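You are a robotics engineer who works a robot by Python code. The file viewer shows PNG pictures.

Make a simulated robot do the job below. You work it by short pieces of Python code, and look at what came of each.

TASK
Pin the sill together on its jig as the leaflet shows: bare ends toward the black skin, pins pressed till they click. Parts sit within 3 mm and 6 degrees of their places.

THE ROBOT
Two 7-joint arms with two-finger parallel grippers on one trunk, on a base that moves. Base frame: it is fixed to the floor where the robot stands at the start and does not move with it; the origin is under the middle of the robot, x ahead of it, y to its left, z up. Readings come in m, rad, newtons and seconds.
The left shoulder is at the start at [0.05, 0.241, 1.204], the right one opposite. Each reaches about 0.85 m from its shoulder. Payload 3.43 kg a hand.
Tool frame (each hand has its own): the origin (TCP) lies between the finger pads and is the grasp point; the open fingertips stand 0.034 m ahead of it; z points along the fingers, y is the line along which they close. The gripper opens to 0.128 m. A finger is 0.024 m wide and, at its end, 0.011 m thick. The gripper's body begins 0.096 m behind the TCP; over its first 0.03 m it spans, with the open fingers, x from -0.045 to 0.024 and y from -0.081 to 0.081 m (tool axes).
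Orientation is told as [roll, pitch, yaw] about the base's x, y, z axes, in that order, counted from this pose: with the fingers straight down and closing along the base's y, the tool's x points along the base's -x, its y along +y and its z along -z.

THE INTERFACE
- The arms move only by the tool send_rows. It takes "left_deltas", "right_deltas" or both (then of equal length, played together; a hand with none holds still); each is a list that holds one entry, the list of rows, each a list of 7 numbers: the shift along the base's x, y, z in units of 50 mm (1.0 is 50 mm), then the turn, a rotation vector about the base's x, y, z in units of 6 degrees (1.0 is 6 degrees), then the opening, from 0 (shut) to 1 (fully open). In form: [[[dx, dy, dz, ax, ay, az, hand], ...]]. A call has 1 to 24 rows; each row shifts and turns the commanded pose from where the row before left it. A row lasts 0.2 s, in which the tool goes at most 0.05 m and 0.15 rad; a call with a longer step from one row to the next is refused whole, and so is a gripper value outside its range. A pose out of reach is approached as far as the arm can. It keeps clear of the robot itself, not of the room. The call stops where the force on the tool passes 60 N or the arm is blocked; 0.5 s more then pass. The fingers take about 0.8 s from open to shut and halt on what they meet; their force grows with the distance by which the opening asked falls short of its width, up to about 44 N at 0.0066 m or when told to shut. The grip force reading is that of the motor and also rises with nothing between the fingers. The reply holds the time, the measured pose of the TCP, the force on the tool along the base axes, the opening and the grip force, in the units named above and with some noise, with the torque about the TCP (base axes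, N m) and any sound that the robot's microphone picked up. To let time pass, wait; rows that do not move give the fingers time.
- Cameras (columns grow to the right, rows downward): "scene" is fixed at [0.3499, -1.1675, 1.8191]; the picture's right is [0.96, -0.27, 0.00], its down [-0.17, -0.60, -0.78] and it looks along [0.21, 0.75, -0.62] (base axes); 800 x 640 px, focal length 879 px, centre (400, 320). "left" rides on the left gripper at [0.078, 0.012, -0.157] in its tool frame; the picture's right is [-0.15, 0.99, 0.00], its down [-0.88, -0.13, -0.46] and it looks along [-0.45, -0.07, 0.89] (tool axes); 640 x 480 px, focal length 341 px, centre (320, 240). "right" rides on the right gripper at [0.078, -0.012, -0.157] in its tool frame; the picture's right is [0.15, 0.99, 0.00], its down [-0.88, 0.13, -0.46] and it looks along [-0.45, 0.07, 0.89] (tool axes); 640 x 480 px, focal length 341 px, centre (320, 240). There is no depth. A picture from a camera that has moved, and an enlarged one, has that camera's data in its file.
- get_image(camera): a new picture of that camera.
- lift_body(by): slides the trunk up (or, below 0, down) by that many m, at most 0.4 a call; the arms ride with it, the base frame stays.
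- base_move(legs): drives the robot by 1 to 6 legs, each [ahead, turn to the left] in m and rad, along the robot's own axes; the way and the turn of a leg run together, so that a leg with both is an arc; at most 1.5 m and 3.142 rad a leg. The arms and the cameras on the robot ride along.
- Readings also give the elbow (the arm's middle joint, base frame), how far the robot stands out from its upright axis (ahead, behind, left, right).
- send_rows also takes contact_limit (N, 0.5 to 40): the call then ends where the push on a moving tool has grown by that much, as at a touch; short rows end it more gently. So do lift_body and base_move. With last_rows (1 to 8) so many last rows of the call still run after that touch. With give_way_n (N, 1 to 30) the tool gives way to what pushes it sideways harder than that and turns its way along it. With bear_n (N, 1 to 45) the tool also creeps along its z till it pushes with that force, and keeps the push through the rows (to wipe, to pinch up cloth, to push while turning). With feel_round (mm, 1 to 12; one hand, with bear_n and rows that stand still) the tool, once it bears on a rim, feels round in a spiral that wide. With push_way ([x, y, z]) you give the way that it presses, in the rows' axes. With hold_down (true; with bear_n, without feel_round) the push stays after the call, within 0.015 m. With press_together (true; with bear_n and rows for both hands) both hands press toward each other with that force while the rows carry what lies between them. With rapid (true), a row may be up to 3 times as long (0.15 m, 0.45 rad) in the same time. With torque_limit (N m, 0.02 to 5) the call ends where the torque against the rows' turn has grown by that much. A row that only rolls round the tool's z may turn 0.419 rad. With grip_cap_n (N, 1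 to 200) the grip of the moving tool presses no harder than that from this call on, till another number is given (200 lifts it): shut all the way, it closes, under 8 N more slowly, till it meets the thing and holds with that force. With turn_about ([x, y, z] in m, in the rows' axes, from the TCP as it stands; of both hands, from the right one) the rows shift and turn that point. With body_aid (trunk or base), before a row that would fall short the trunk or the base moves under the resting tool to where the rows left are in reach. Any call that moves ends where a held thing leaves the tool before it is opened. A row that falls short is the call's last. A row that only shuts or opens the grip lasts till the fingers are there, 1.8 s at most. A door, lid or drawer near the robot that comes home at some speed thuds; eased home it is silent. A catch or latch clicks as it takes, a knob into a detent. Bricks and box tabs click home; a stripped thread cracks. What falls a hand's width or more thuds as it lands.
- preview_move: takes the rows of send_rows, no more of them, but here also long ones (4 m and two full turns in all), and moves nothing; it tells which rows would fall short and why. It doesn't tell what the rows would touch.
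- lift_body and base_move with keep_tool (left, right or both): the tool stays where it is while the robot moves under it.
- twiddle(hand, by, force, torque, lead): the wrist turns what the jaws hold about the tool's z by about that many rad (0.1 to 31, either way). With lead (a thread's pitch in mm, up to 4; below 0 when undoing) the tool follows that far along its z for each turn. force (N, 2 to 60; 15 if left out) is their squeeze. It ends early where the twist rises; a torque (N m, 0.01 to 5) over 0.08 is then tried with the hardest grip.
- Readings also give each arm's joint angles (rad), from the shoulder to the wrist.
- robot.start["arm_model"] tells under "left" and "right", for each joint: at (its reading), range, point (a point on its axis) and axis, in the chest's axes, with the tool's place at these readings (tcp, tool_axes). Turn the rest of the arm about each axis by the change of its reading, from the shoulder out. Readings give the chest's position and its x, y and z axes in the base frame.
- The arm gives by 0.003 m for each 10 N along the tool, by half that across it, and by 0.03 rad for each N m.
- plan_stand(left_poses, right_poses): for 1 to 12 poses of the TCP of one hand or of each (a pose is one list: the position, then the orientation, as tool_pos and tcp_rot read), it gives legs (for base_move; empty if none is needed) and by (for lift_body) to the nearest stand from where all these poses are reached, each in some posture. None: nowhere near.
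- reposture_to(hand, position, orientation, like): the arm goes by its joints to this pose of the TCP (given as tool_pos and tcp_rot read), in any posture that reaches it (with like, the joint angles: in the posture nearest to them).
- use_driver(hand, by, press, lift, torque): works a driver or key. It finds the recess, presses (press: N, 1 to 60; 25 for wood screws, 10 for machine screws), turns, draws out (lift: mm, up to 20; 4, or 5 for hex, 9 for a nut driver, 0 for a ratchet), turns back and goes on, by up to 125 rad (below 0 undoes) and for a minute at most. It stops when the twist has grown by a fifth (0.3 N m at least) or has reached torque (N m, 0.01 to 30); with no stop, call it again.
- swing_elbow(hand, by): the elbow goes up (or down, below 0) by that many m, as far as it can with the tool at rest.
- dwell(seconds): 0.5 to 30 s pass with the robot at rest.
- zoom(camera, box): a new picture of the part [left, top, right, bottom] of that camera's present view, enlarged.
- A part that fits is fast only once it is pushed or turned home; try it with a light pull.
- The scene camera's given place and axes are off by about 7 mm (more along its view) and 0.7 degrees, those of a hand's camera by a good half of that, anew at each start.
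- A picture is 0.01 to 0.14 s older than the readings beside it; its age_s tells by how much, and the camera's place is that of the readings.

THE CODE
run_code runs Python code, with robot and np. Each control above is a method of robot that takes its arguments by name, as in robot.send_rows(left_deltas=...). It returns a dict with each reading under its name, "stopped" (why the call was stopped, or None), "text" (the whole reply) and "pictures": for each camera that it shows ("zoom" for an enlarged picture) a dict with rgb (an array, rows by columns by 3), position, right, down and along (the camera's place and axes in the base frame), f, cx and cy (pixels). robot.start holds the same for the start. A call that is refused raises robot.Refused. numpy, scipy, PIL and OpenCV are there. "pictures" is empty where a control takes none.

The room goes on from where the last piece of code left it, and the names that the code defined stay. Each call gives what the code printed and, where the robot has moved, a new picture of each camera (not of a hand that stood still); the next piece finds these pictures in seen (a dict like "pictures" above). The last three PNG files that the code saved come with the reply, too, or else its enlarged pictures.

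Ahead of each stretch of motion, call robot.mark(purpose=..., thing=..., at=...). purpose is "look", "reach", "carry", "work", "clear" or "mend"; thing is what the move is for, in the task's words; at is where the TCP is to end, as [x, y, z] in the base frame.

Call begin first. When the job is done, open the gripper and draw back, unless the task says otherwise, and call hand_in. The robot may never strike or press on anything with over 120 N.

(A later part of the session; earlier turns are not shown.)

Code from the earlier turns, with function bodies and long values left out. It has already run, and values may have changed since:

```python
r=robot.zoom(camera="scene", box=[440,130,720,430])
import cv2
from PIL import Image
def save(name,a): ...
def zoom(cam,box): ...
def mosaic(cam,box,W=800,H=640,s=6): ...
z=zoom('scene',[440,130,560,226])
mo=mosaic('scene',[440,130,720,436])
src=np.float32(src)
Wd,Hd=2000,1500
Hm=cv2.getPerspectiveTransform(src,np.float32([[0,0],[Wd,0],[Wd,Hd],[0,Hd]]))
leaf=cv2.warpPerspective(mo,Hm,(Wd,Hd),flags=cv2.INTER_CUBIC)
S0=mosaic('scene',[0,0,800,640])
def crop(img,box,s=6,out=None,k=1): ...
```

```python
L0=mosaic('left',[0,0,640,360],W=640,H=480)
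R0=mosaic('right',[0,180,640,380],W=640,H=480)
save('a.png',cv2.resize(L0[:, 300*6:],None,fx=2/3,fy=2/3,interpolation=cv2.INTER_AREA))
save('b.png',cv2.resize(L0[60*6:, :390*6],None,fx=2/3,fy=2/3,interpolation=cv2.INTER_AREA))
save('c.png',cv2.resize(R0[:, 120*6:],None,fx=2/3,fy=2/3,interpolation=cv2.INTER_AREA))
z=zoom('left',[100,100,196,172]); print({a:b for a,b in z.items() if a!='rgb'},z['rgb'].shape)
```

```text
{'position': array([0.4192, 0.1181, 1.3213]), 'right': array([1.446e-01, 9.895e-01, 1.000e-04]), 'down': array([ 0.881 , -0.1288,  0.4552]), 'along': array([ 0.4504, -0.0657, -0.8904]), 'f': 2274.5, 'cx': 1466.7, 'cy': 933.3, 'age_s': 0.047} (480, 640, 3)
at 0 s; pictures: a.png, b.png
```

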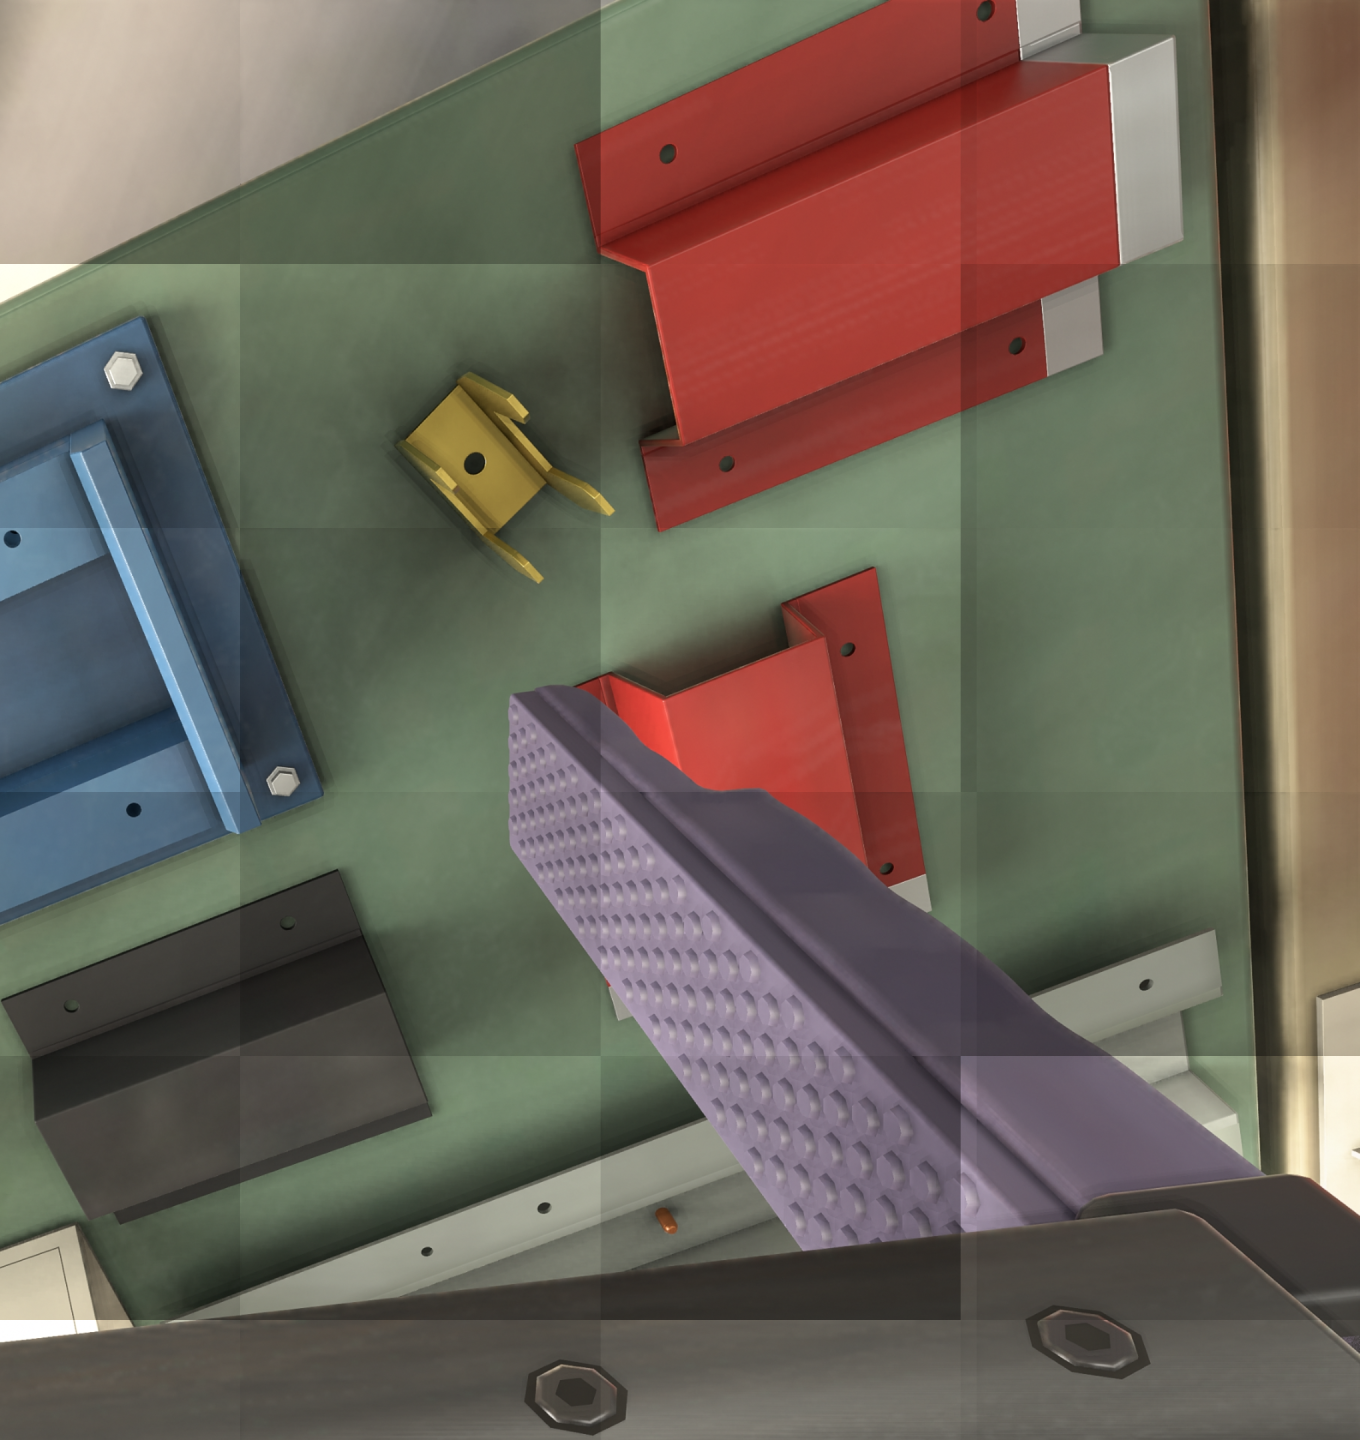

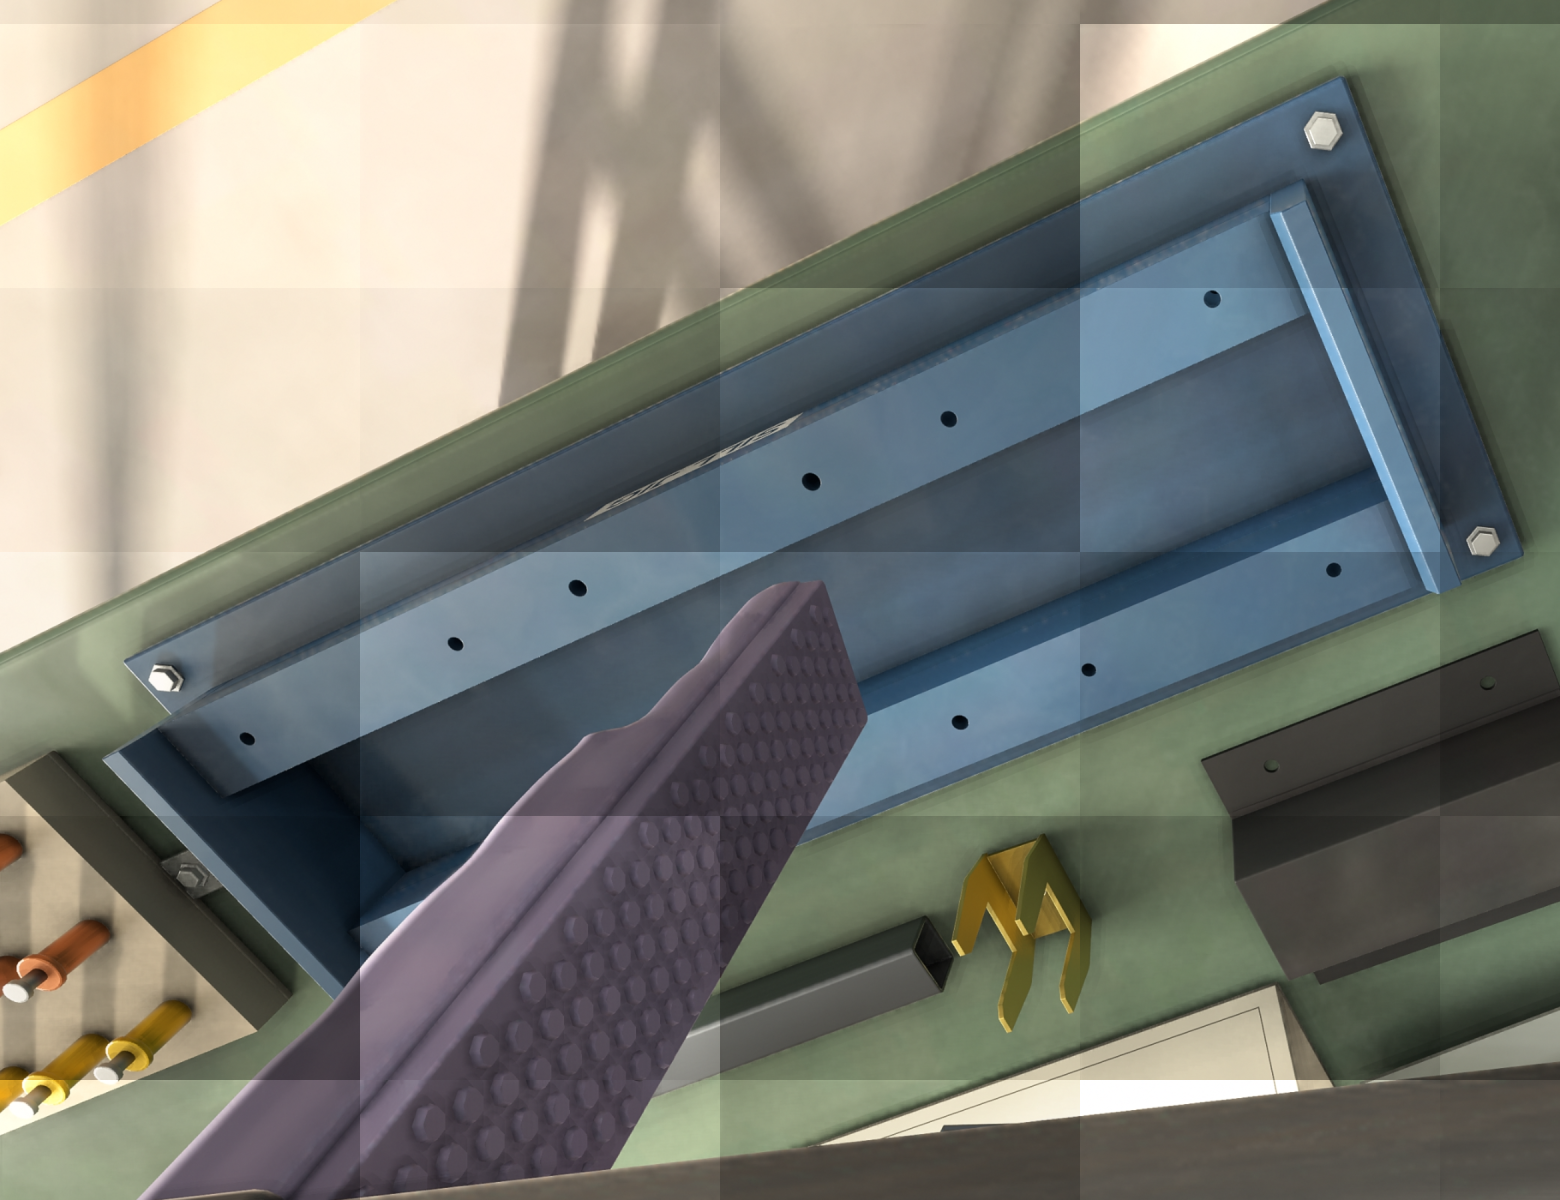

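View /workdir/runs/start0/c.png

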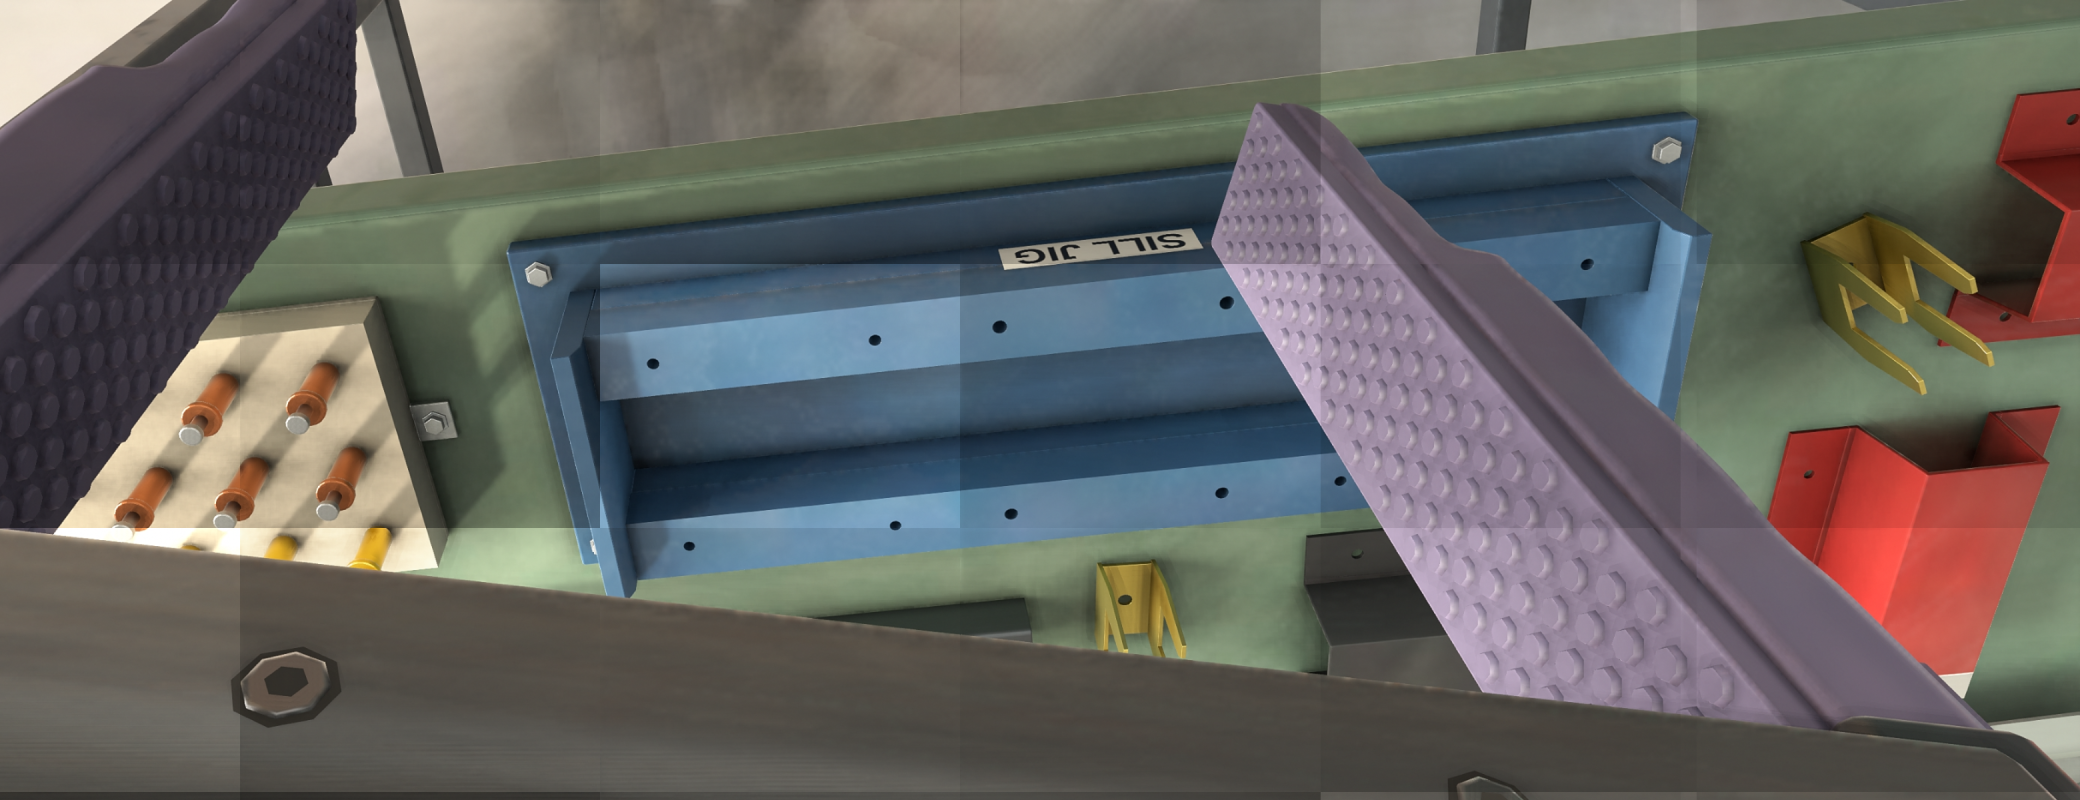

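```python
from scipy.spatial.transform import Rotation as Rot
from scipy.optimize import least_squares
np.set_printoptions(precision=4,suppress=True,linewidth=160)
def mkview(cam,p):
    R=np.stack([p['right'],p['down'],p['along']],1)
    U,_,Vt=np.linalg.svd(R); R=U@Vt
    base=robot.start['pictures'][cam]
    return dict(cam=cam,p=np.array(p['position']),R=R,f=base['f'],cx=base['cx'],cy=base['cy'])
V={'S0':mkview('scene',robot.start['pictures']['scene']),'L0':mkview('left',robot.start['pictures']['left']),'R0':mkview('right',robot.start['pictures']['right'])}
CAL={'scene':np.zeros(6),'left':np.zeros(6),'right':np.zeros(6)}
def campose(v,cal=None):
    c=(cal or CAL)[v['cam']]
    return v['p']+v['R']@c[:3], v['R']@Rot.from_rotvec(c[3:]).as_matrix()
def proj(v,P,cal=None):
    p,R=campose(v,cal); q=(np.asarray(P)-p)@R
    return np.stack([v['cx']+v['f']*q[...,0]/q[...,2],v['cy']+v['f']*q[...,1]/q[...,2]],-1)
def ray(v,uv,cal=None):
    p,R=campose(v,cal); d=R@np.array([(uv[0]-v['cx'])/v['f'],(uv[1]-v['cy'])/v['f'],1]); return p,d/np.linalg.norm(d)
def onz(v,uv,z):
    p,d=ray(v,uv); return p+d*(z-p[2])/d[2]
def tri(obs):
    A=np.zeros((3,3));b=np.zeros(3)
    for v,uv in obs:
        p,d=ray(v,uv); M=np.eye(3)-np.outer(d,d); A+=M;b+=M@p
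    return np.linalg.solve(A,b)
OBS={}
def add(view,org,sc,d):
    for k,uv in d.items(): OBS.setdefault(k,{})[view]=np.array(org)+(np.array(uv)+0.5)/sc
add('S0',(250,240),6,dict(N1=(248,287),N2=(386,447),N3=(467,541),N4=(624,722),N5=(717,830),N6=(897,1038),F1=(530,190),F2=(676,342),F3=(762,432),F4=(927,604),F5=(1024,706),F6=(1213,902),BN1=(112,331),BN6=(908,1302),BF6=(1399,1081),
   cN1=(66,335),cN6=(893,1361),cF6=(1460,1105)))
add('L0',(0,60),4,dict(N1=(1212,299),N2=(948,419),N3=(811,482),N4=(577,588),N5=(455,644),N6=(247,738),F1=(1333,570),F2=(1088,670),F3=(960,722),BN1=(1323,131),BF1=(1485,543),BN6=(162,679),cN1=(1342,77),cN6=(125,661),
   K1=(1487,682),K2=(1272,766),P31=(105,1074),P21=(16,992),P32=(21,1110)))
add('R0',(120,180),4,dict(N6=(653,363),N5=(875,340),N4=(999,327),N3=(1226,302),N1=(1587,264),F6=(689,546),F5=(895,525),F4=(1011,514),F3=(1221,493),F2=(1340,481),BN6=(537,276),BN1=(1669,152),cN6=(510,250),cN1=(1695,121),
   K2=(1357,553),P11=(297,424),P12=(190,435),P21=(327,511),P22=(225,521),RA1=(2072,119),RB1=(1808,474),RA3=(2005,316)))
add('S0',(210,150),6,dict(K1=(966,727),K2=(1112,871),K4=(1371,775),RA1=(169,625),RA4=(327,421),RB1=(734,572),RB2=(970,494),
   CN1=(911,171),CN2=(1047,276),CN3=(1127,337),CN4=(1277,451),CN5=(1365,519),CN6=(1532,647),CF1=(1127,100),CF2=(1267,200),CF3=(1349,258),CF4=(1503,368),CF5=(1593,432),ST1=(1089,217)))
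add('L0',(300,0),4,dict(RA1=(667,153),RA2=(985,10),RA3=(727,464),RA4=(1017,345),RB3=(848,649),RB4=(886,868),CN1=(1146,985),CN3=(544,1208),CN4=(427,1251),YA=(474,463)))
add('S0',(420,400),6,dict(P11=(214,411),P21=(372,337),P31=(526,264),P12=(325,538),P22=(485,460),P32=(641,384),P13=(441,672),P23=(604,590),P33=(762,509),P14=(564,814),P24=(729,726),P34=(889,642)))
for k,o in OBS.items():
    if len(o)>1:
        P=tri([(V[v],uv) for v,uv in o.items()]); print(k,P,[ (v,np.round(proj(V[v],P)-uv,1).tolist()) for v,uv in o.items()])
```

```text
N1 [0.4954 0.0877 0.8989] [('S0', [-3.4, 0.7]), ('L0', [1.1, 4.8]), ('R0', [-0.7, 0.0])]
N2 [ 0.5195 -0.0004  0.8995] [('S0', [-3.3, 1.2]), ('L0', [1.1, 4.8])]
N3 [ 0.5325 -0.0483  0.9   ] [('S0', [-3.5, 1.2]), ('L0', [1.4, 4.3]), ('R0', [-0.4, 0.3])]
N4 [ 0.5564 -0.1356  0.9009] [('S0', [-3.7, 1.6]), ('L0', [1.4, 4.4]), ('R0', [-0.1, 0.2])]
N5 [ 0.5697 -0.1838  0.9011] [('S0', [-3.8, 1.8]), ('L0', [1.4, 4.2]), ('R0', [-0.1, 0.3])]
N6 [ 0.5934 -0.271   0.9016] [('S0', [-4.0, 2.4]), ('L0', [1.1, 4.3]), ('R0', [0.3, 0.4])]
F1 [0.5869 0.1127 0.8976] [('S0', [-2.6, 1.4]), ('L0', [0.8, 3.9])]
F2 [0.6107 0.0254 0.8992] [('S0', [-2.8, 1.3]), ('L0', [1.2, 4.0]), ('R0', [-0.4, -0.3])]
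F3 [ 0.624  -0.0231  0.8994] [('S0', [-2.8, 1.5]), ('L0', [1.1, 4.1]), ('R0', [-0.2, -0.3])]
F4 [ 0.6519 -0.1085  0.899 ] [('S0', [-0.8, 1.2]), ('R0', [0.4, 1.4])]
F5 [ 0.6645 -0.1578  0.9003] [('S0', [-1.0, 1.4]), ('R0', [0.4, 1.5])]
F6 [ 0.6878 -0.2458  0.9024] [('S0', [-1.2, 1.6]), ('R0', [0.4, 1.7])]
BN1 [0.4573 0.1271 0.8621] [('S0', [-3.7, 0.6]), ('L0', [0.6, 5.5]), ('R0', [-0.3, 0.1])]
BN6 [ 0.5806 -0.3243  0.8655] [('S0', [-4.5, 2.8]), ('L0', [0.8, 4.5]), ('R0', [0.8, 0.6])]
cN1 [0.4438 0.1347 0.858 ] [('S0', [-3.8, 0.5]), ('L0', [0.5, 6.1]), ('R0', [-0.2, -0.1])]
cN6 [ 0.5728 -0.3375  0.8612] [('S0', [-4.8, 2.7]), ('L0', [1.2, 4.3]), ('R0', [0.4, 0.9])]
K1 [0.6601 0.1652 0.8482] [('L0', [0.9, 3.5]), ('S0', [-2.4, 1.7])]
K2 [0.6844 0.0777 0.8497] [('L0', [0.8, 3.6]), ('R0', [0.0, -0.4]), ('S0', [-2.3, 1.6])]
P31 [ 0.7192 -0.385   0.9151] [('L0', [1.0, 4.3]), ('S0', [-3.9, 2.8])]
P21 [ 0.6768 -0.398   0.9154] [('L0', [-0.0, 4.4]), ('R0', [1.0, 0.2]), ('S0', [-3.8, 3.3])]
P32 [ 0.7311 -0.4272  0.9154] [('L0', [0.9, 4.1]), ('S0', [-3.8, 2.8])]
P11 [ 0.637  -0.41    0.9174] [('R0', [0.4, 2.5]), ('S0', [-2.1, 2.2])]
P12 [ 0.6482 -0.4528  0.9184] [('R0', [0.4, 2.6]), ('S0', [-2.3, 2.3])]
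P22 [ 0.6907 -0.4408  0.9181] [('R0', [0.3, 2.4]), ('S0', [-1.9, 2.2])]
RA1 [0.4227 0.2952 0.8493] [('R0', [-0.1, -0.3]), ('S0', [-3.3, 0.1]), ('L0', [-0.8, 6.5])]
RB1 [0.6138 0.2814 0.8435] [('R0', [0.4, 0.6]), ('S0', [-0.3, 0.6])]
RA3 [0.5107 0.3173 0.8521] [('R0', [1.4, -1.4]), ('L0', [-1.0, 2.5])]
RA4 [0.4922 0.4113 0.8441] [('S0', [-2.9, 0.7]), ('L0', [-0.5, 5.3])]
CN1 [0.7224 0.4844 0.8665] [('S0', [-1.1, 1.3]), ('L0', [1.2, 2.2])]
CN3 [0.7357 0.2367 0.9388] [('S0', [-1.0, 1.2]), ('L0', [0.9, 2.1])]
CN4 [0.7752 0.2019 0.9094] [('S0', [-1.4, 1.6]), ('L0', [1.0, 2.6])]
at 0 s; pictures: none, as the robot has not moved
```

```python
OBS['CN5']['L0']=OBS['CN4']['L0']; OBS['CN4']['L0']=OBS['CN3'].pop('L0')
LEVEL=[['N%d'%i for i in range(1,7)]+['F%d'%i for i in range(1,7)],['BN1','BN6','BF1','BF6'],['cN1','cN6','cF6'],['K1','K2','K4','RA1','RA2','RA3','RA4','RB1','RB2','RB3','RB4'],
 ['CN%d'%i for i in range(1,7)]+['CF%d'%i for i in range(1,6)],['P%d%d'%(i,j) for i in (1,2,3) for j in (1,2,3,4)]]
def ba(verbose=True):
    names=list(OBS); cams=['scene','left','right']
    lv={n:i for i,g in enumerate(LEVEL) for n in g}
    names=[n for n in names if len(OBS[n])>1 or n in lv]
    z0=[np.mean([tri([(V[v],uv) for v,uv in OBS[n].items()])[2] for n in g if n in OBS and len(OBS[n])>1]) for g in LEVEL]
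    P0=[]
    for n in names:
        o=OBS[n]
        if len(o)>1: P0.append(tri([(V[v],uv) for v,uv in o.items()]))
        else:
            v,uv=list(o.items())[0]; P0.append(onz(V[v],uv,z0[lv[n]]))
    x0=np.concatenate([np.concatenate([CAL[c] for c in cams]),z0,np.ravel(P0)])
    nl=len(LEVEL)
    def res(x):
        cal={c:x[6*i:6*i+6] for i,c in enumerate(cams)}; zs=x[18:18+nl]; P=x[18+nl:].reshape(-1,3)
        r=[]
        r.append(cal['scene']/np.array([.005,.005,.008,.008,.008,.008]))
        for c in cams[1:]: r.append(cal[c]/np.array([.0025,.0025,.004,.0045,.0045,.0045]))
        for vn,v in V.items():
            idx=[i for i,n in enumerate(names) if vn in OBS[n]]
            if idx: r.append(((proj(v,P[idx],cal)-np.array([OBS[names[i]][vn] for i in idx]))/0.2).ravel())
        r.append([(P[i,2]-zs[lv[n]])/0.0001 for i,n in enumerate(names) if n in lv])
        return np.concatenate(r)
    s=least_squares(res,x0,x_scale=0.001)
    for i,c in enumerate(cams): CAL[c]=s.x[6*i:6*i+6]
    P=dict(zip(names,s.x[18+nl:].reshape(-1,3)))
    cov=np.linalg.inv(s.jac.T@s.jac); sd=np.sqrt(np.diag(cov))
    print('cost',s.cost,len(s.fun)-len(s.x)); print(CAL, s.x[18:18+nl], sd[:18+nl+3])
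    if verbose:
        for n in names: print(n,P[n],[ (v,np.round(proj(V[v],P[n])-uv,1).tolist()) for v,uv in OBS[n].items()])
    return P
PT=ba()
```

```text
cost 20.770396707188702 84
{'scene': array([-0.0059,  0.0006, -0.0046,  0.0014, -0.0023,  0.0078]), 'left': array([ 0.    , -0.0006, -0.0001, -0.0104,  0.0014, -0.    ]), 'right': array([-0.0004,  0.0019,  0.0022,  0.0025,  0.0075, -0.0009])} [0.9052 0.8686 0.8643 0.857  0.8817 0.9179] [0.0033 0.0029 0.0063 0.0013 0.0021 0.002  0.0022 0.0019 0.0026 0.0022 0.0015 0.0022 0.0018 0.0018 0.0026 0.0021 0.0018 0.0022 0.0034 0.0035 0.0035 0.0036
 0.0036 0.0033 0.0023 0.0022 0.0034]
N1 [0.4924 0.0878 0.9052] [('S0', [0.1, -0.1]), ('L0', [0.0, -0.1]), ('R0', [-0.1, 0.1])]
N2 [0.5162 0.0012 0.9052] [('S0', [0.1, -0.1]), ('L0', [-0.0, -0.1])]
N3 [ 0.5294 -0.0466  0.9052] [('S0', [0.1, -0.0]), ('L0', [-0.1, -0.2]), ('R0', [0.0, 0.1])]
N4 [ 0.5532 -0.1331  0.9052] [('S0', [0.1, 0.0]), ('L0', [0.1, -0.0]), ('R0', [-0.0, -0.1])]
N5 [ 0.5664 -0.181   0.9052] [('S0', [0.1, -0.0]), ('L0', [0.1, -0.1]), ('R0', [-0.1, -0.0])]
N6 [ 0.5901 -0.2674  0.9052] [('S0', [-0.1, -0.0]), ('L0', [-0.0, 0.0]), ('R0', [-0.0, 0.0])]
F1 [0.5827 0.1125 0.9052] [('S0', [0.0, -0.0]), ('L0', [-0.0, -0.0])]
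F2 [0.6065 0.0262 0.9052] [('S0', [-0.0, -0.1]), ('L0', [0.1, -0.0]), ('R0', [-0.1, -0.0])]
F3 [ 0.6198 -0.0218  0.9052] [('S0', [-0.0, -0.1]), ('L0', [-0.1, 0.1]), ('R0', [0.0, -0.1])]
F4 [ 0.6436 -0.1081  0.9052] [('S0', [0.0, -0.1]), ('R0', [-0.1, -0.1])]
F5 [ 0.6566 -0.1562  0.9052] [('S0', [0.0, -0.1]), ('R0', [-0.0, -0.1])]
F6 [ 0.6807 -0.2426  0.9052] [('S0', [0.0, -0.0]), ('R0', [-0.0, -0.1])]
BN1 [0.4546 0.1269 0.8686] [('S0', [0.0, 0.1]), ('L0', [-0.1, -0.0]), ('R0', [0.1, 0.1])]
BN6 [ 0.5776 -0.3203  0.8686] [('S0', [-0.1, 0.2]), ('L0', [-0.1, 0.2]), ('R0', [0.2, 0.0])]
BF6 [ 0.7183 -0.282   0.8686] [('S0', [0.0, 0.0])]
cN1 [0.4412 0.1346 0.8643] [('S0', [-0.1, 0.1]), ('L0', [-0.1, 0.2]), ('R0', [0.2, -0.2])]
cN6 [ 0.5699 -0.3336  0.8643] [('S0', [-0.2, 0.0]), ('L0', [0.1, -0.1]), ('R0', [-0.2, 0.3])]
cF6 [ 0.7319 -0.2905  0.8643] [('S0', [-0.0, -0.0])]
BF1 [0.5948 0.166  0.8686] [('L0', [0.0, -0.0])]
K1 [0.6551 0.1639 0.857 ] [('L0', [0.0, 0.0]), ('S0', [-0.0, 0.0])]
K2 [0.6793 0.0778 0.857 ] [('L0', [-0.1, -0.1]), ('R0', [0.0, 0.1]), ('S0', [0.0, -0.1])]
P31 [ 0.7155 -0.3821  0.918 ] [('L0', [0.1, 0.2]), ('S0', [-0.1, 0.1])]
P21 [ 0.6733 -0.3935  0.9179] [('L0', [-0.1, 0.1]), ('R0', [0.0, -0.0]), ('S0', [0.0, -0.1])]
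P32 [ 0.7274 -0.4243  0.918 ] [('L0', [0.0, -0.1]), ('S0', [0.1, -0.0])]
P11 [ 0.6311 -0.405   0.918 ] [('R0', [0.0, -0.0]), ('S0', [0.0, 0.0])]
P12 [ 0.6427 -0.4475  0.918 ] [('R0', [0.1, 0.0]), ('S0', [0.0, 0.1])]
P22 [ 0.6849 -0.4356  0.9179] [('R0', [-0.1, 0.1]), ('S0', [-0.1, -0.1])]
RA1 [0.4202 0.2928 0.857 ] [('R0', [-0.0, -0.0]), ('S0', [0.1, 0.1]), ('L0', [0.0, -0.0])]
RB1 [0.6036 0.2716 0.857 ] [('R0', [0.0, -0.0]), ('S0', [0.0, 0.0])]
RA3 [0.511  0.3166 0.857 ] [('R0', [-0.1, 0.1]), ('L0', [0.0, -0.1])]
K4 [0.7703 0.103  0.857 ] [('S0', [0.0, 0.0])]
RA4 [0.4884 0.4033 0.857 ] [('S0', [-0.3, 0.0]), ('L0', [0.0, 0.1])]
RB2 [0.6901 0.2956 0.857 ] [('S0', [0.0, 0.0])]
CN1 [0.7139 0.472  0.8817] [('S0', [-0.0, 0.0]), ('L0', [0.0, 0.0])]
CN2 [0.7418 0.3864 0.8817] [('S0', [0.0, 0.0])]
CN3 [0.7575 0.339  0.8817] [('S0', [0.0, 0.0])]
CN4 [0.7855 0.2543 0.8817] [('S0', [0.0, 0.1]), ('L0', [0.0, 0.0])]
CN5 [0.8009 0.207  0.8817] [('S0', [-0.1, -0.0]), ('L0', [-0.0, 0.1])]
CN6 [0.829  0.1218 0.8817] [('S0', [0.0, -0.0])]
CF1 [0.8029 0.5008 0.8817] [('S0', [0.0, 0.0])]
CF2 [0.8309 0.4155 0.8817] [('S0', [0.0, 0.0])]
CF3 [0.8466 0.3683 0.8817] [('S0', [0.0, -0.0])]
CF4 [0.8745 0.2832 0.8817] [('S0', [-0.0, 0.0])]
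CF5 [0.8901 0.2361 0.8817] [('S0', [0.0, 0.0])]
RA2 [0.3977 0.3795 0.857 ] [('L0', [0.0, -0.0])]
RB3 [0.5786 0.3622 0.857 ] [('L0', [0.0, 0.0])]
RB4 [0.665  0.3856 0.857 ] [('L0', [0.0, -0.0])]
P13 [ 0.6542 -0.4896  0.9179] [('S0', [-0.0, -0.0])]
P23 [ 0.6965 -0.4782  0.9179] [('S0', [0.0, -0.0])]
P33 [ 0.739  -0.4664  0.9179] [('S0', [0.0, -0.0])]
P14 [ 0.6658 -0.5322  0.9179] [('S0', [0.0, 0.0])]
P24 [ 0.7082 -0.5204  0.9179] [('S0', [-0.0, -0.0])]
P34 [ 0.7505 -0.5089  0.9179] [('S0', [-0.0, -0.0])]
at 0 s; pictures: none, as the robot has not moved
```

```python
def px(org,sc,uv): return np.array(org)+(np.array(uv)+0.5)/sc
sa=lambda *uv:(V['S0'],px((210,150),6,uv)); sb=lambda *uv:(V['S0'],px((250,240),6,uv)); sc_=lambda *uv:(V['S0'],px((420,400),6,uv))
la=lambda *uv:(V['L0'],px((300,0),4,uv)); lb=lambda *uv:(V['L0'],px((0,60),4,uv)); rc=lambda *uv:(V['R0'],px((120,180),4,uv))
H=np.array([PT[a+str(i)] for a in 'NF' for i in range(1,7)])
JO=H.mean(0); d=(PT['N1']+PT['F1']-PT['N6']-PT['F6']); JY=np.arctan2(-d[0],d[1]); print(JO,np.degrees(JY))
def Rz(a): return Rot.from_euler('z',a).as_matrix()
def toJ(P): return (np.asarray(P)-JO)@Rz(JY)*1000
print(np.round(toJ(H),1))
def T(name,*o):
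    P=tri(o); print(name,P,np.round(toJ(P),1),np.round([np.linalg.norm(proj(v,P)-uv) for v,uv in o],1)); return P
def Z(name,o,z):
    P=onz(*o,z); print(name,P,np.round(toJ(P),1)); return P
print('jig')
T('rail in corner N',sb(258,230),lb(1305,315)); Z('rail N in',sb(258,230),.9052);Z('rail F in',sb(448,165),.9052);Z('rail F out',sb(537,135),.9052);Z('rail N out',sb(166,264),.9052)
T('end top N out',sb(144,206),lb(1304,203),rc(1711,235));T('end top F',sb(517,80),lb(1440,592));T('end2',sb(919,1110),lb(104,760),rc(551,358))
print('redA')
T('top',sa(249,548),la(648,268),rc(2067,210));T('top',sa(391,506),la(682,445),rc(2033,320));T('top',sa(229,316),la(1183,239));T('top',sa(88,353),la(1174,37))
Z('fl',la(576,145),.857);Z('fl',la(659,531),.857);Z('fl',la(1103,353),.857);Z('wall',la(601,246),.857);Z('wall',la(641,441),.857)
print('redB')
T('top',sa(632,469),la(666,698),rc(1927,472));T('top',sa(564,401),la(825,638),rc(2047,462))
print('black')
T('top',sa(987,575),la(385,993));T('top',sa(1216,793),la(36,1120),rc(1331,646))
print('YB')
T('tip',sb(1038,349),lb(1021,927));T('tip',sb(1082,398),lb(957,947));T('tip',sb(1152,310),lb(1066,1005));T('tip',sb(1198,356),lb(1005,1024))
T('base',sb(1070,562),rc(1097,563));Z('hole',rc(1125,600),.858)
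print('YA')
T('tip',sa(354,546),la(521,410),rc(1970,285));T('tip',sa(415,572),la(447,480),rc(1900,315));T('tip',sa(432,491),la(607,508),rc(1987,360));T('tip',sa(495,515),la(537,576),rc(1920,387));Z('hole',la(474,463),.858)
print('tube')
T('top',sb(1187,551),lb(912,948),rc(1032,630));T('top',sb(1256,521),lb(943,991));
```

```text
[ 0.5865 -0.0774  0.9052] 15.406164655881327
[[ -46.8  184.3   -0. ]
 [ -46.9   94.5   -0. ]
 [ -46.9   44.9   -0. ]
 [ -46.9  -44.8    0. ]
 [ -46.8  -94.5    0. ]
 [ -47.  -184.2   -0. ]
 [  46.8  184.1    0. ]
 [  46.9   94.6    0. ]
 [  46.9   44.8   -0. ]
 [  47.   -44.8   -0. ]
 [  46.7  -94.6   -0. ]
 [  47.  -184.3    0. ]]
jig
rail in corner N [0.5005 0.1145 0.9058] [-31.9 207.8   0.6] [0.2 0.4]
rail N in [0.5002 0.1151 0.9052] [-32.  208.5   0. ]
rail F in [0.5616 0.1323 0.9052] [ 31.7 208.7   0. ]
rail F out [0.591  0.1402 0.9052] [ 62.2 208.6   0. ]
rail N out [0.4709 0.1058 0.9052] [-62.7 207.3   0. ]
end top N out [0.4679 0.1186 0.9186] [-62.2 220.4  13.4] [0.2 0.3 0.4]
end top F [0.5872 0.145  0.9234] [ 59.8 214.2  18.2] [0.3 0.4]
end2 [ 0.5849 -0.3064  0.9191] [ -62.3 -220.4   13.9] [0.1 0.3 0.2]
redA
top [0.4475 0.2756 0.8925] [-40.2 377.2 -12.7] [0.2 0.1 0.3]
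top [0.4957 0.2879 0.8931] [  9.6 376.3 -12.1] [0.3 0.8 0.7]
top [0.4618 0.4228 0.8922] [ 12.7 515.3 -13. ] [0.  0.1]
top [0.4125 0.4082 0.8944] [-38.7 514.4 -10.7] [0.  0.1]
fl [0.4143 0.2663 0.857 ] [-74.7 377.1 -48.2]
fl [0.5293 0.2959 0.857 ] [ 44.1 375.1 -48.2]
fl [0.4945 0.4302 0.857 ] [ 46.2 513.8 -48.2]
wall [0.4419 0.2743 0.857 ] [-45.9 377.5 -48.2]
wall [0.5    0.2888 0.857 ] [ 13.9 376.  -48.2]
redB
top [0.5745 0.2875 0.8919] [ 85.5 355.  -13.2] [0.3 0.1 0.3]
top [0.5617 0.3363 0.8919] [ 86.  405.4 -13.3] [0.  0.2 0.1]
black
top [0.6704 0.193  0.8931] [152.7 238.4 -12.1] [0.1 0.1]
top [0.7069 0.0605 0.8926] [152.8 100.9 -12.5] [0.2 0.3 0.3]
YB
tip [ 0.7021 -0.018   0.9137] [127.2  26.5   8.5] [0.3 0.4]
tip [ 0.7074 -0.0435  0.9137] [125.6   0.6   8.6] [0.3 0.3]
tip [ 0.7393 -0.0095  0.914 ] [165.4  24.9   8.8] [0.2 0.2]
tip [ 0.745  -0.0344  0.9141] [164.2  -0.6   9. ] [0.2 0.2]
base [ 0.7047 -0.0442  0.8553] [122.8   0.6 -49.9] [0.1 0.1]
hole [ 0.7229 -0.0261  0.858 ] [145.2  13.2 -47.2]
YA
tip [0.4768 0.2346 0.913 ] [-22.8 329.9   7.8] [0.4 0.3 0.8]
tip [0.4926 0.2135 0.9138] [-13.1 305.4   8.6] [0.4 0.2 0.6]
tip [0.5066 0.2588 0.9137] [ 12.3 345.3   8.5] [0.4 0.5 0.7]
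tip [0.523  0.2392 0.9135] [ 22.9 322.1   8.3] [0.4 0.6 0.7]
hole [0.4988 0.2355 0.858 ] [ -1.3 324.9 -47.2]
tube
top [ 0.7295 -0.0751  0.8787] [138.5 -35.8 -26.5] [0.3 0.2 0.3]
top [ 0.7523 -0.0686  0.8788] [162.2 -35.6 -26.4] [0. 0.]
at 0 s; pictures: none, as the robot has not moved
```

```python
crop(S0,[0,0,400,640],out='a.png',k=1/3)
print('channel')
for n,o in dict(a=sa(847,157),b=sa(916,132),c=sa(1052,89),d=sa(1122,66)).items(): Z(n,o,.8817)
Z('bot',sa(975,175),.857);Z('bot',sa(1043,153),.857)
for o in [sa(1090,249),sa(1314,417),sa(1562,602)]: Z('stud',o,.857)
for n in ['CN1','CN6','CF1','CF5']: print(n,np.round(toJ(PT[n]),1))
print('YC')
for o in [sa(1623,259),sa(1688,240),sa(1685,310)]: Z('tip',o,.9137)
print('tube'); Z('t',sc_(1159,549),.8787);Z('t',sc_(1237,511),.8787)
print('leaflet'); a=Z('bl',(V['S0'],(452.3,288.5)),.856);b=Z('br',(V['S0'],(606,427.5)),.856);Z('foot',(V['S0'],(696,384)),.856)
# top corners: in the plane normal to the bottom edge
e=(b-a)/np.linalg.norm(b-a)
for q,uv in ((a,(529,140)),(b,(713,257))):
    p,d=ray(V['S0'],uv); t=((q-p)@e)/(d@e); print(p+t*d,toJ(p+t*d))
print('table');Z('edge',sb(0,365),.855);Z('edge',sb(870,1438),.855);Z('corner',sa(1300,42),.855)
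print('legs');Z('leg',(V['S0'],(268,505)),0);Z('leg',(V['S0'],(247,480)),0)
def pose(xj,yj,z,yaw,pitch=0):
    P=JO+Rz(JY)@np.array([xj,yj,0])/1000; return [P[0],P[1],z,0,np.radians(pitch),JY+np.radians(yaw)]
print(robot.plan_stand(left_poses=[pose(315,320,.91,90)])['text'])
print(robot.plan_stand(left_poses=[pose(420,230,.90,0,-30)])['text'])
print(robot.plan_stand(left_poses=[pose(420,230,.90,0,0)])['text'])
```

```text
channel
a [0.6942 0.4886 0.8817] [254.2 517.1 -23.5]
b [0.7226 0.4995 0.8817] [284.5 520.  -23.5]
c [0.7786 0.5167 0.8817] [343.1 521.8 -23.5]
d [0.8082 0.5264 0.8817] [374.2 523.3 -23.5]
bot [0.7457 0.5056 0.857 ] [308.4 519.7 -48.2]
bot [0.774  0.5144 0.857 ] [338.  520.7 -48.2]
stud [0.7721 0.4414 0.857 ] [316.8 450.8 -48.2]
stud [0.8158 0.3093 0.857 ] [323.8 311.9 -48.2]
stud [0.8597 0.1776 0.857 ] [331.2 173.2 -48.2]
CN1 [268.9 495.8 -23.5]
CN6 [286.8 127.6 -23.5]
CF1 [362.2 499.9 -23.5]
CF5 [376.  221.5 -23.5]
YC
tip [0.9182 0.2889 0.9137] [417.1 265.    8.5]
tip [0.9437 0.2946 0.9137] [443.2 263.8   8.5]
tip [0.9265 0.2515 0.9137] [415.2 226.7   8.5]
tube
t [ 0.8391 -0.4724  0.8787] [ 138.7 -447.9  -26.5]
t [ 0.8617 -0.467   0.8787] [ 161.8 -448.7  -26.5]
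leaflet
bl [0.7862 0.0692 0.856 ] [231.5  88.3 -49.2]
br [ 0.898  -0.3373  0.856 ] [ 231.3 -333.3  -49.2]
foot [ 1.081  -0.2885  0.856 ] [ 420.7 -334.9  -49.2]
[0.9316 0.1092 1.1174] [382.3369  88.2038 212.2744]
[ 1.0441 -0.2972  1.1162] [ 382.8444 -333.4277  211.0525]
table
edge [0.4207 0.1381 0.855 ] [-102.6  251.8  -50.2]
edge [ 0.5604 -0.3476  0.855 ] [ -96.9 -253.6  -50.2]
corner [0.8923 0.5737 0.855 ] [467.8 546.4 -50.2]
legs
leg [0.4069 0.3889 0.    ] [ -49.2  497.2 -905.2]
leg [0.3657 0.4908 0.    ] [ -61.9  606.5 -905.2]
legs: [[0.0, -0.244], [0.3092, 0.0], [0.0, 0.244]]
by: 0.0
legs: [[0.0, -0.244], [0.3092, 0.0], [0.0, 0.244]]
by: 0.0
legs: [[0.225, 0.0], [0.0, -1.047]]
by: 0.0
at 0 s; pictures: scene, a.png
```

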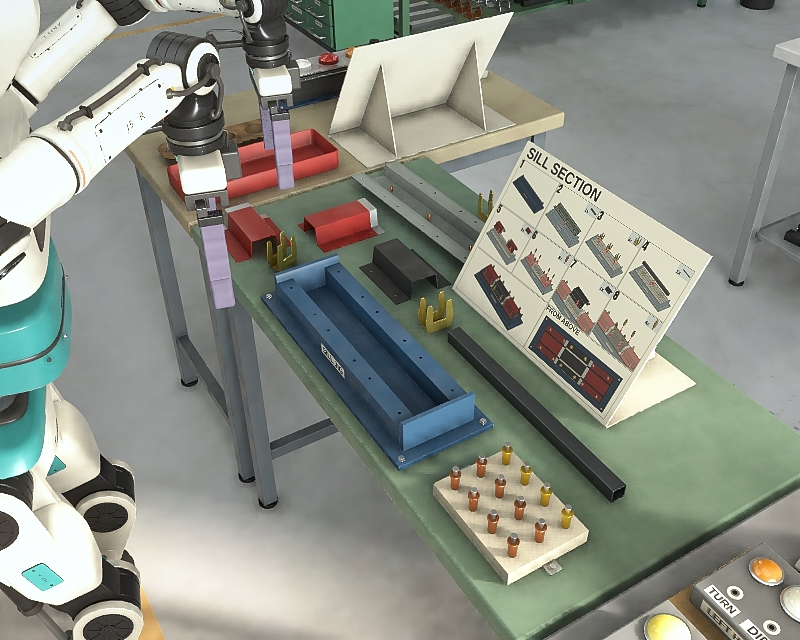

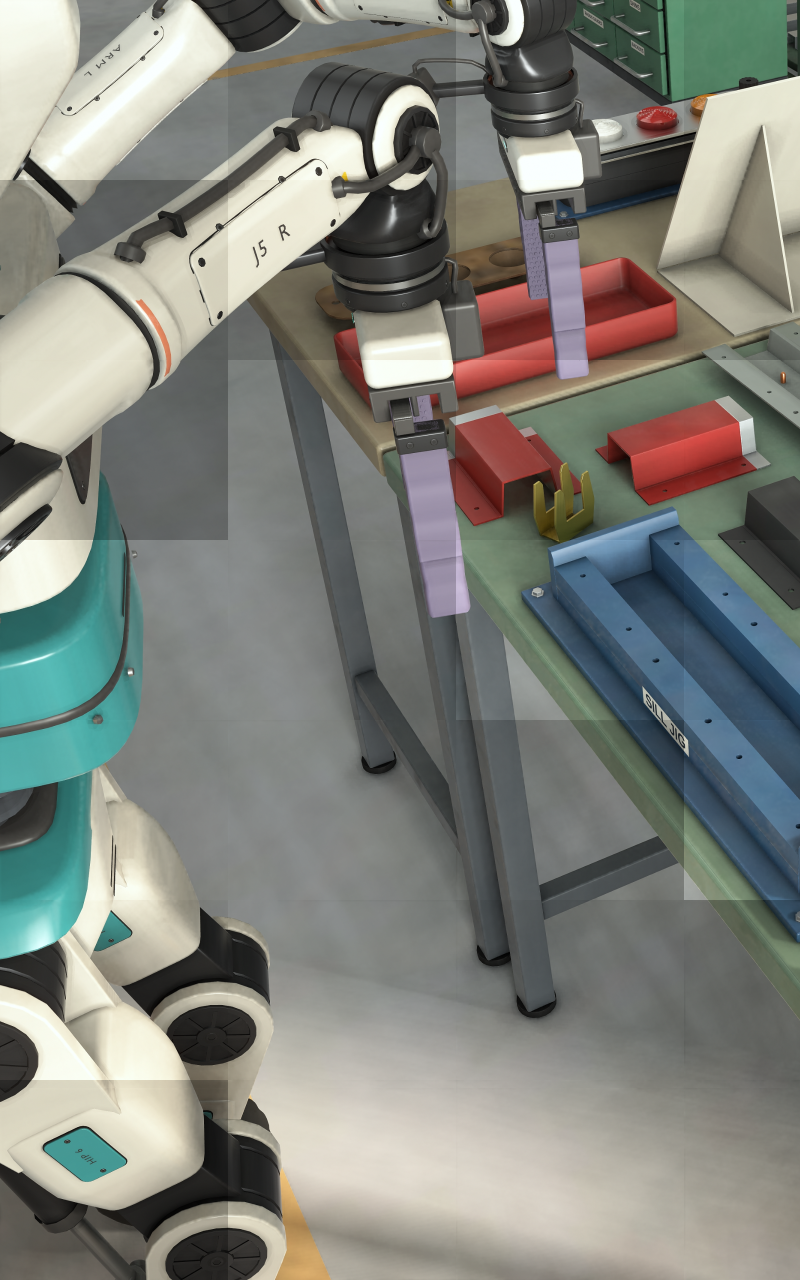

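```python
for uv in [(225,158),(197,163),(480,128),(511,122)]: print(onz(V['R0'],uv,0), toJ(onz(V['R0'],uv,0)))
AM=robot.start['arm_model']
def fk(hand,q,full=False):
    m=AM[hand]; R=np.eye(3); t=np.zeros(3); pts=[]
    for i in range(7):
        a=np.array(m['axis'][i]); a=a/np.linalg.norm(a); p=np.array(m['point'][i])
        pts.append(R@p+t)
        Ri=Rot.from_rotvec(a*(q[i]-m['at'][i])).as_matrix(); ti=p-Ri@p
        t=R@ti+t; R=R@Ri
    P=R@np.array(m['tcp'])+t; Rt=R@np.array(m['tool_axes']).T
    return (P,Rt,pts) if full else (P,Rt)
R0T=np.diag([-1.,1,-1])
def rpy2R(r): return Rot.from_euler('xyz',r).as_matrix()@R0T
def ik(hand,P,Rt,stand,q0=None,zc=1.203):
    Rb=Rz(stand[2]); Pl=Rb.T@(np.array(P)-[stand[0],stand[1],zc]); Rl=Rb.T@Rt
    q0=np.array(AM[hand]['at']) if q0 is None else q0; lim=np.array(AM[hand]['range'])
    def f(q):
        p,R=fk(hand,q); return np.r_[(p-Pl)*1000,Rot.from_matrix(R@Rl.T).as_rotvec()*300,(q-q0)*0.3]
    s=least_squares(f,np.clip(q0,lim[:,0]+.051,lim[:,1]-.051),bounds=(lim[:,0]+.05,lim[:,1]-.05))
    return s.x,np.linalg.norm(s.fun[:6])
def JP(x,y,z): 
    P=JO+Rz(JY)@np.array([x,y,0])/1000; P[2]=z; return P
def JR(yaw): return rpy2R([0,0,JY+np.radians(yaw)])
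def chk(hand,stand,L):
    q=None
    for n,x,y,z,yaw in L:
        q,e=ik(hand,JP(x,y,z),JR(yaw),stand,q); el=fk(hand,q,True)[2][3]; print(n,np.round(q,2),round(e,1),np.round(el,2))
chk('left',(0.24,-0.045,-0.37),[('a',200,150,1.05,45),('ch',324,312,.91,93),('jig',0,0,.935,90),('YC',430,245,.9,87),('YCup',430,245,.98,87),('mid',150,150,1.0,45),('put',0,0,.92,0)])
print()
chk('left',(0.24,-0.045,0.1),[('YA',0,325,.9,24),('put',0,139,.92,0),('A',-15,445,.9,90),('put',0,-139,.95,90),('B',155,380,.9,180),('put',0,139,.95,90),('K',178,170,.9,90),('put',0,0,.95,90)])
print()
chk('right',(0.24,-0.045,0.1),[('YB',145,13,.9,0),('put',0,-139,.92,0),('tube',150,-290,.9,-90),('put',0,-50,.95,-90),('tube',150,-290,.9,90),('put',0,-50,.95,90),('pin',44,-460,.92,0),('pin',-44,-327,.92,0),('h',-47,184,.95,0),('h',47,184,.95,0),('h',-47,-184,.95,0)])
for i in range(4):
    r=robot.get_image(camera='left'); print(r['text'][:200], r['pictures']['left']['position'],r['pictures']['left']['along'])
```

```text
[ 0.6715 -0.575   0.    ] [ -50.1489 -502.2869 -905.1659]
[ 0.7085 -0.6861  0.    ] [ -44.0372 -619.2933 -905.1659]
[0.4088 0.3991 0.    ] [ -44.6851  506.5342 -905.1659]
[0.3698 0.5095 0.    ] [ -52.926   623.4116 -905.1659]
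a [ 2.19  1.16 -2.04  1.94 -1.32  1.59 -0.99] 0.0 [0.17 0.52 0.07]
ch [ 1.98  1.4  -2.23  1.52 -1.49  1.32 -0.79] 0.0 [0.12 0.54 0.02]
jig [ 1.87  0.51 -1.99  2.17 -1.5   1.2   0.66] 0.0 [0.32 0.38 0.08]
YC [ 1.6   0.94 -1.94  0.8  -1.32  1.34 -1.15] 0.0 [ 0.25  0.48 -0.  ]
YCup [ 1.77  0.96 -1.93  0.84 -1.35  1.5  -1.13] 0.0 [0.24 0.48 0.03]
mid [ 1.93  1.24 -1.86  2.16 -1.45  1.55 -0.82] 0.0 [0.16 0.53 0.04]
put [ 1.67  0.55 -1.84  2.16 -1.62  1.34 -0.9 ] 0.0 [0.32 0.39 0.02]

YA [ 1.8   1.18 -2.13  2.44 -1.78  1.29 -1.29] 0.0 [0.18 0.52 0.02]
put [ 1.73  0.45 -1.89  2.17 -1.6   1.29 -1.27] 0.0 [0.34 0.36 0.04]
A [ 1.62  1.73 -1.92  2.44 -1.8   1.39 -0.68] 0.0 [ 0.02  0.55 -0.01]
put [ 1.52 -0.35 -1.57  1.19 -1.63  1.54  0.14] 15.9 [ 0.33  0.12 -0.02]
B [ 1.43  1.14 -1.61  1.86 -1.68  1.43  0.89] 0.0 [ 0.19  0.52 -0.02]
put [ 1.54  0.49 -1.6   2.18 -1.62  1.55  0.28] 0.0 [ 0.33  0.37 -0.01]
K [ 1.47  0.53 -1.64  1.58 -1.66  1.45 -0.34] 0.0 [ 0.33  0.38 -0.03]
put [ 1.54  0.04 -1.59  1.74 -1.61  1.55  0.3 ] 0.0 [ 0.36  0.23 -0.01]

YB [-1.1   2.52  0.92  1.98  1.78 -0.87  1.01] 133.0 [ 0.29 -0.41  0.11]
put [-1.02  2.41  0.75  2.17  1.69 -1.    1.07] 0.0 [ 0.26 -0.44  0.11]
tube [-1.1   2.52  0.53  1.42  2.16 -0.94  1.8 ] 11.3 [ 0.29 -0.41  0.1 ]
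put [-1.1   2.52  1.02  2.2   1.74 -1.11  2.84] 19.6 [ 0.29 -0.41  0.11]
tube [-1.1   1.57  0.21  2.17  2.81  0.51  2.95] 316.6 [ 0.06 -0.55 -0.02]
put [-0.14 -0.35 -0.37  2.33  2.64  1.96  1.41] 123.6 [ 0.03 -0.13 -0.29]
pin [1.04 0.03 0.99 1.38 2.26 1.96 1.87] 0.0 [ 0.32 -0.27 -0.15]
pin [ 1.04 -0.35  1.18  1.98  1.97  1.96  1.51] 30.2 [ 0.31 -0.15 -0.15]
h [ 2.24 -0.35  2.52  2.46  1.47  1.31  1.24] 355.7 [ 0.29 -0.15  0.17]
h [ 1.46 -0.35  2.52  0.08  0.99  1.69  2.95] 270.9 [ 0.34 -0.15 -0.05]
h [ 2.39 -0.35  2.52  2.29  1.23  0.84  1.56] 65.9 [ 0.26 -0.15  0.2 ]
taken [0.4192 0.1181 1.3213] [ 0.4504 -0.0657 -0.8904]
taken [0.4192 0.1181 1.3213] [ 0.4504 -0.0657 -0.8904]
taken [0.4192 0.1181 1.3213] [ 0.4504 -0.0657 -0.8904]
taken [0.4192 0.1181 1.3213] [ 0.4504 -0.0657 -0.8904]
at 0 s; pictures: none, as the robot has not moved
```

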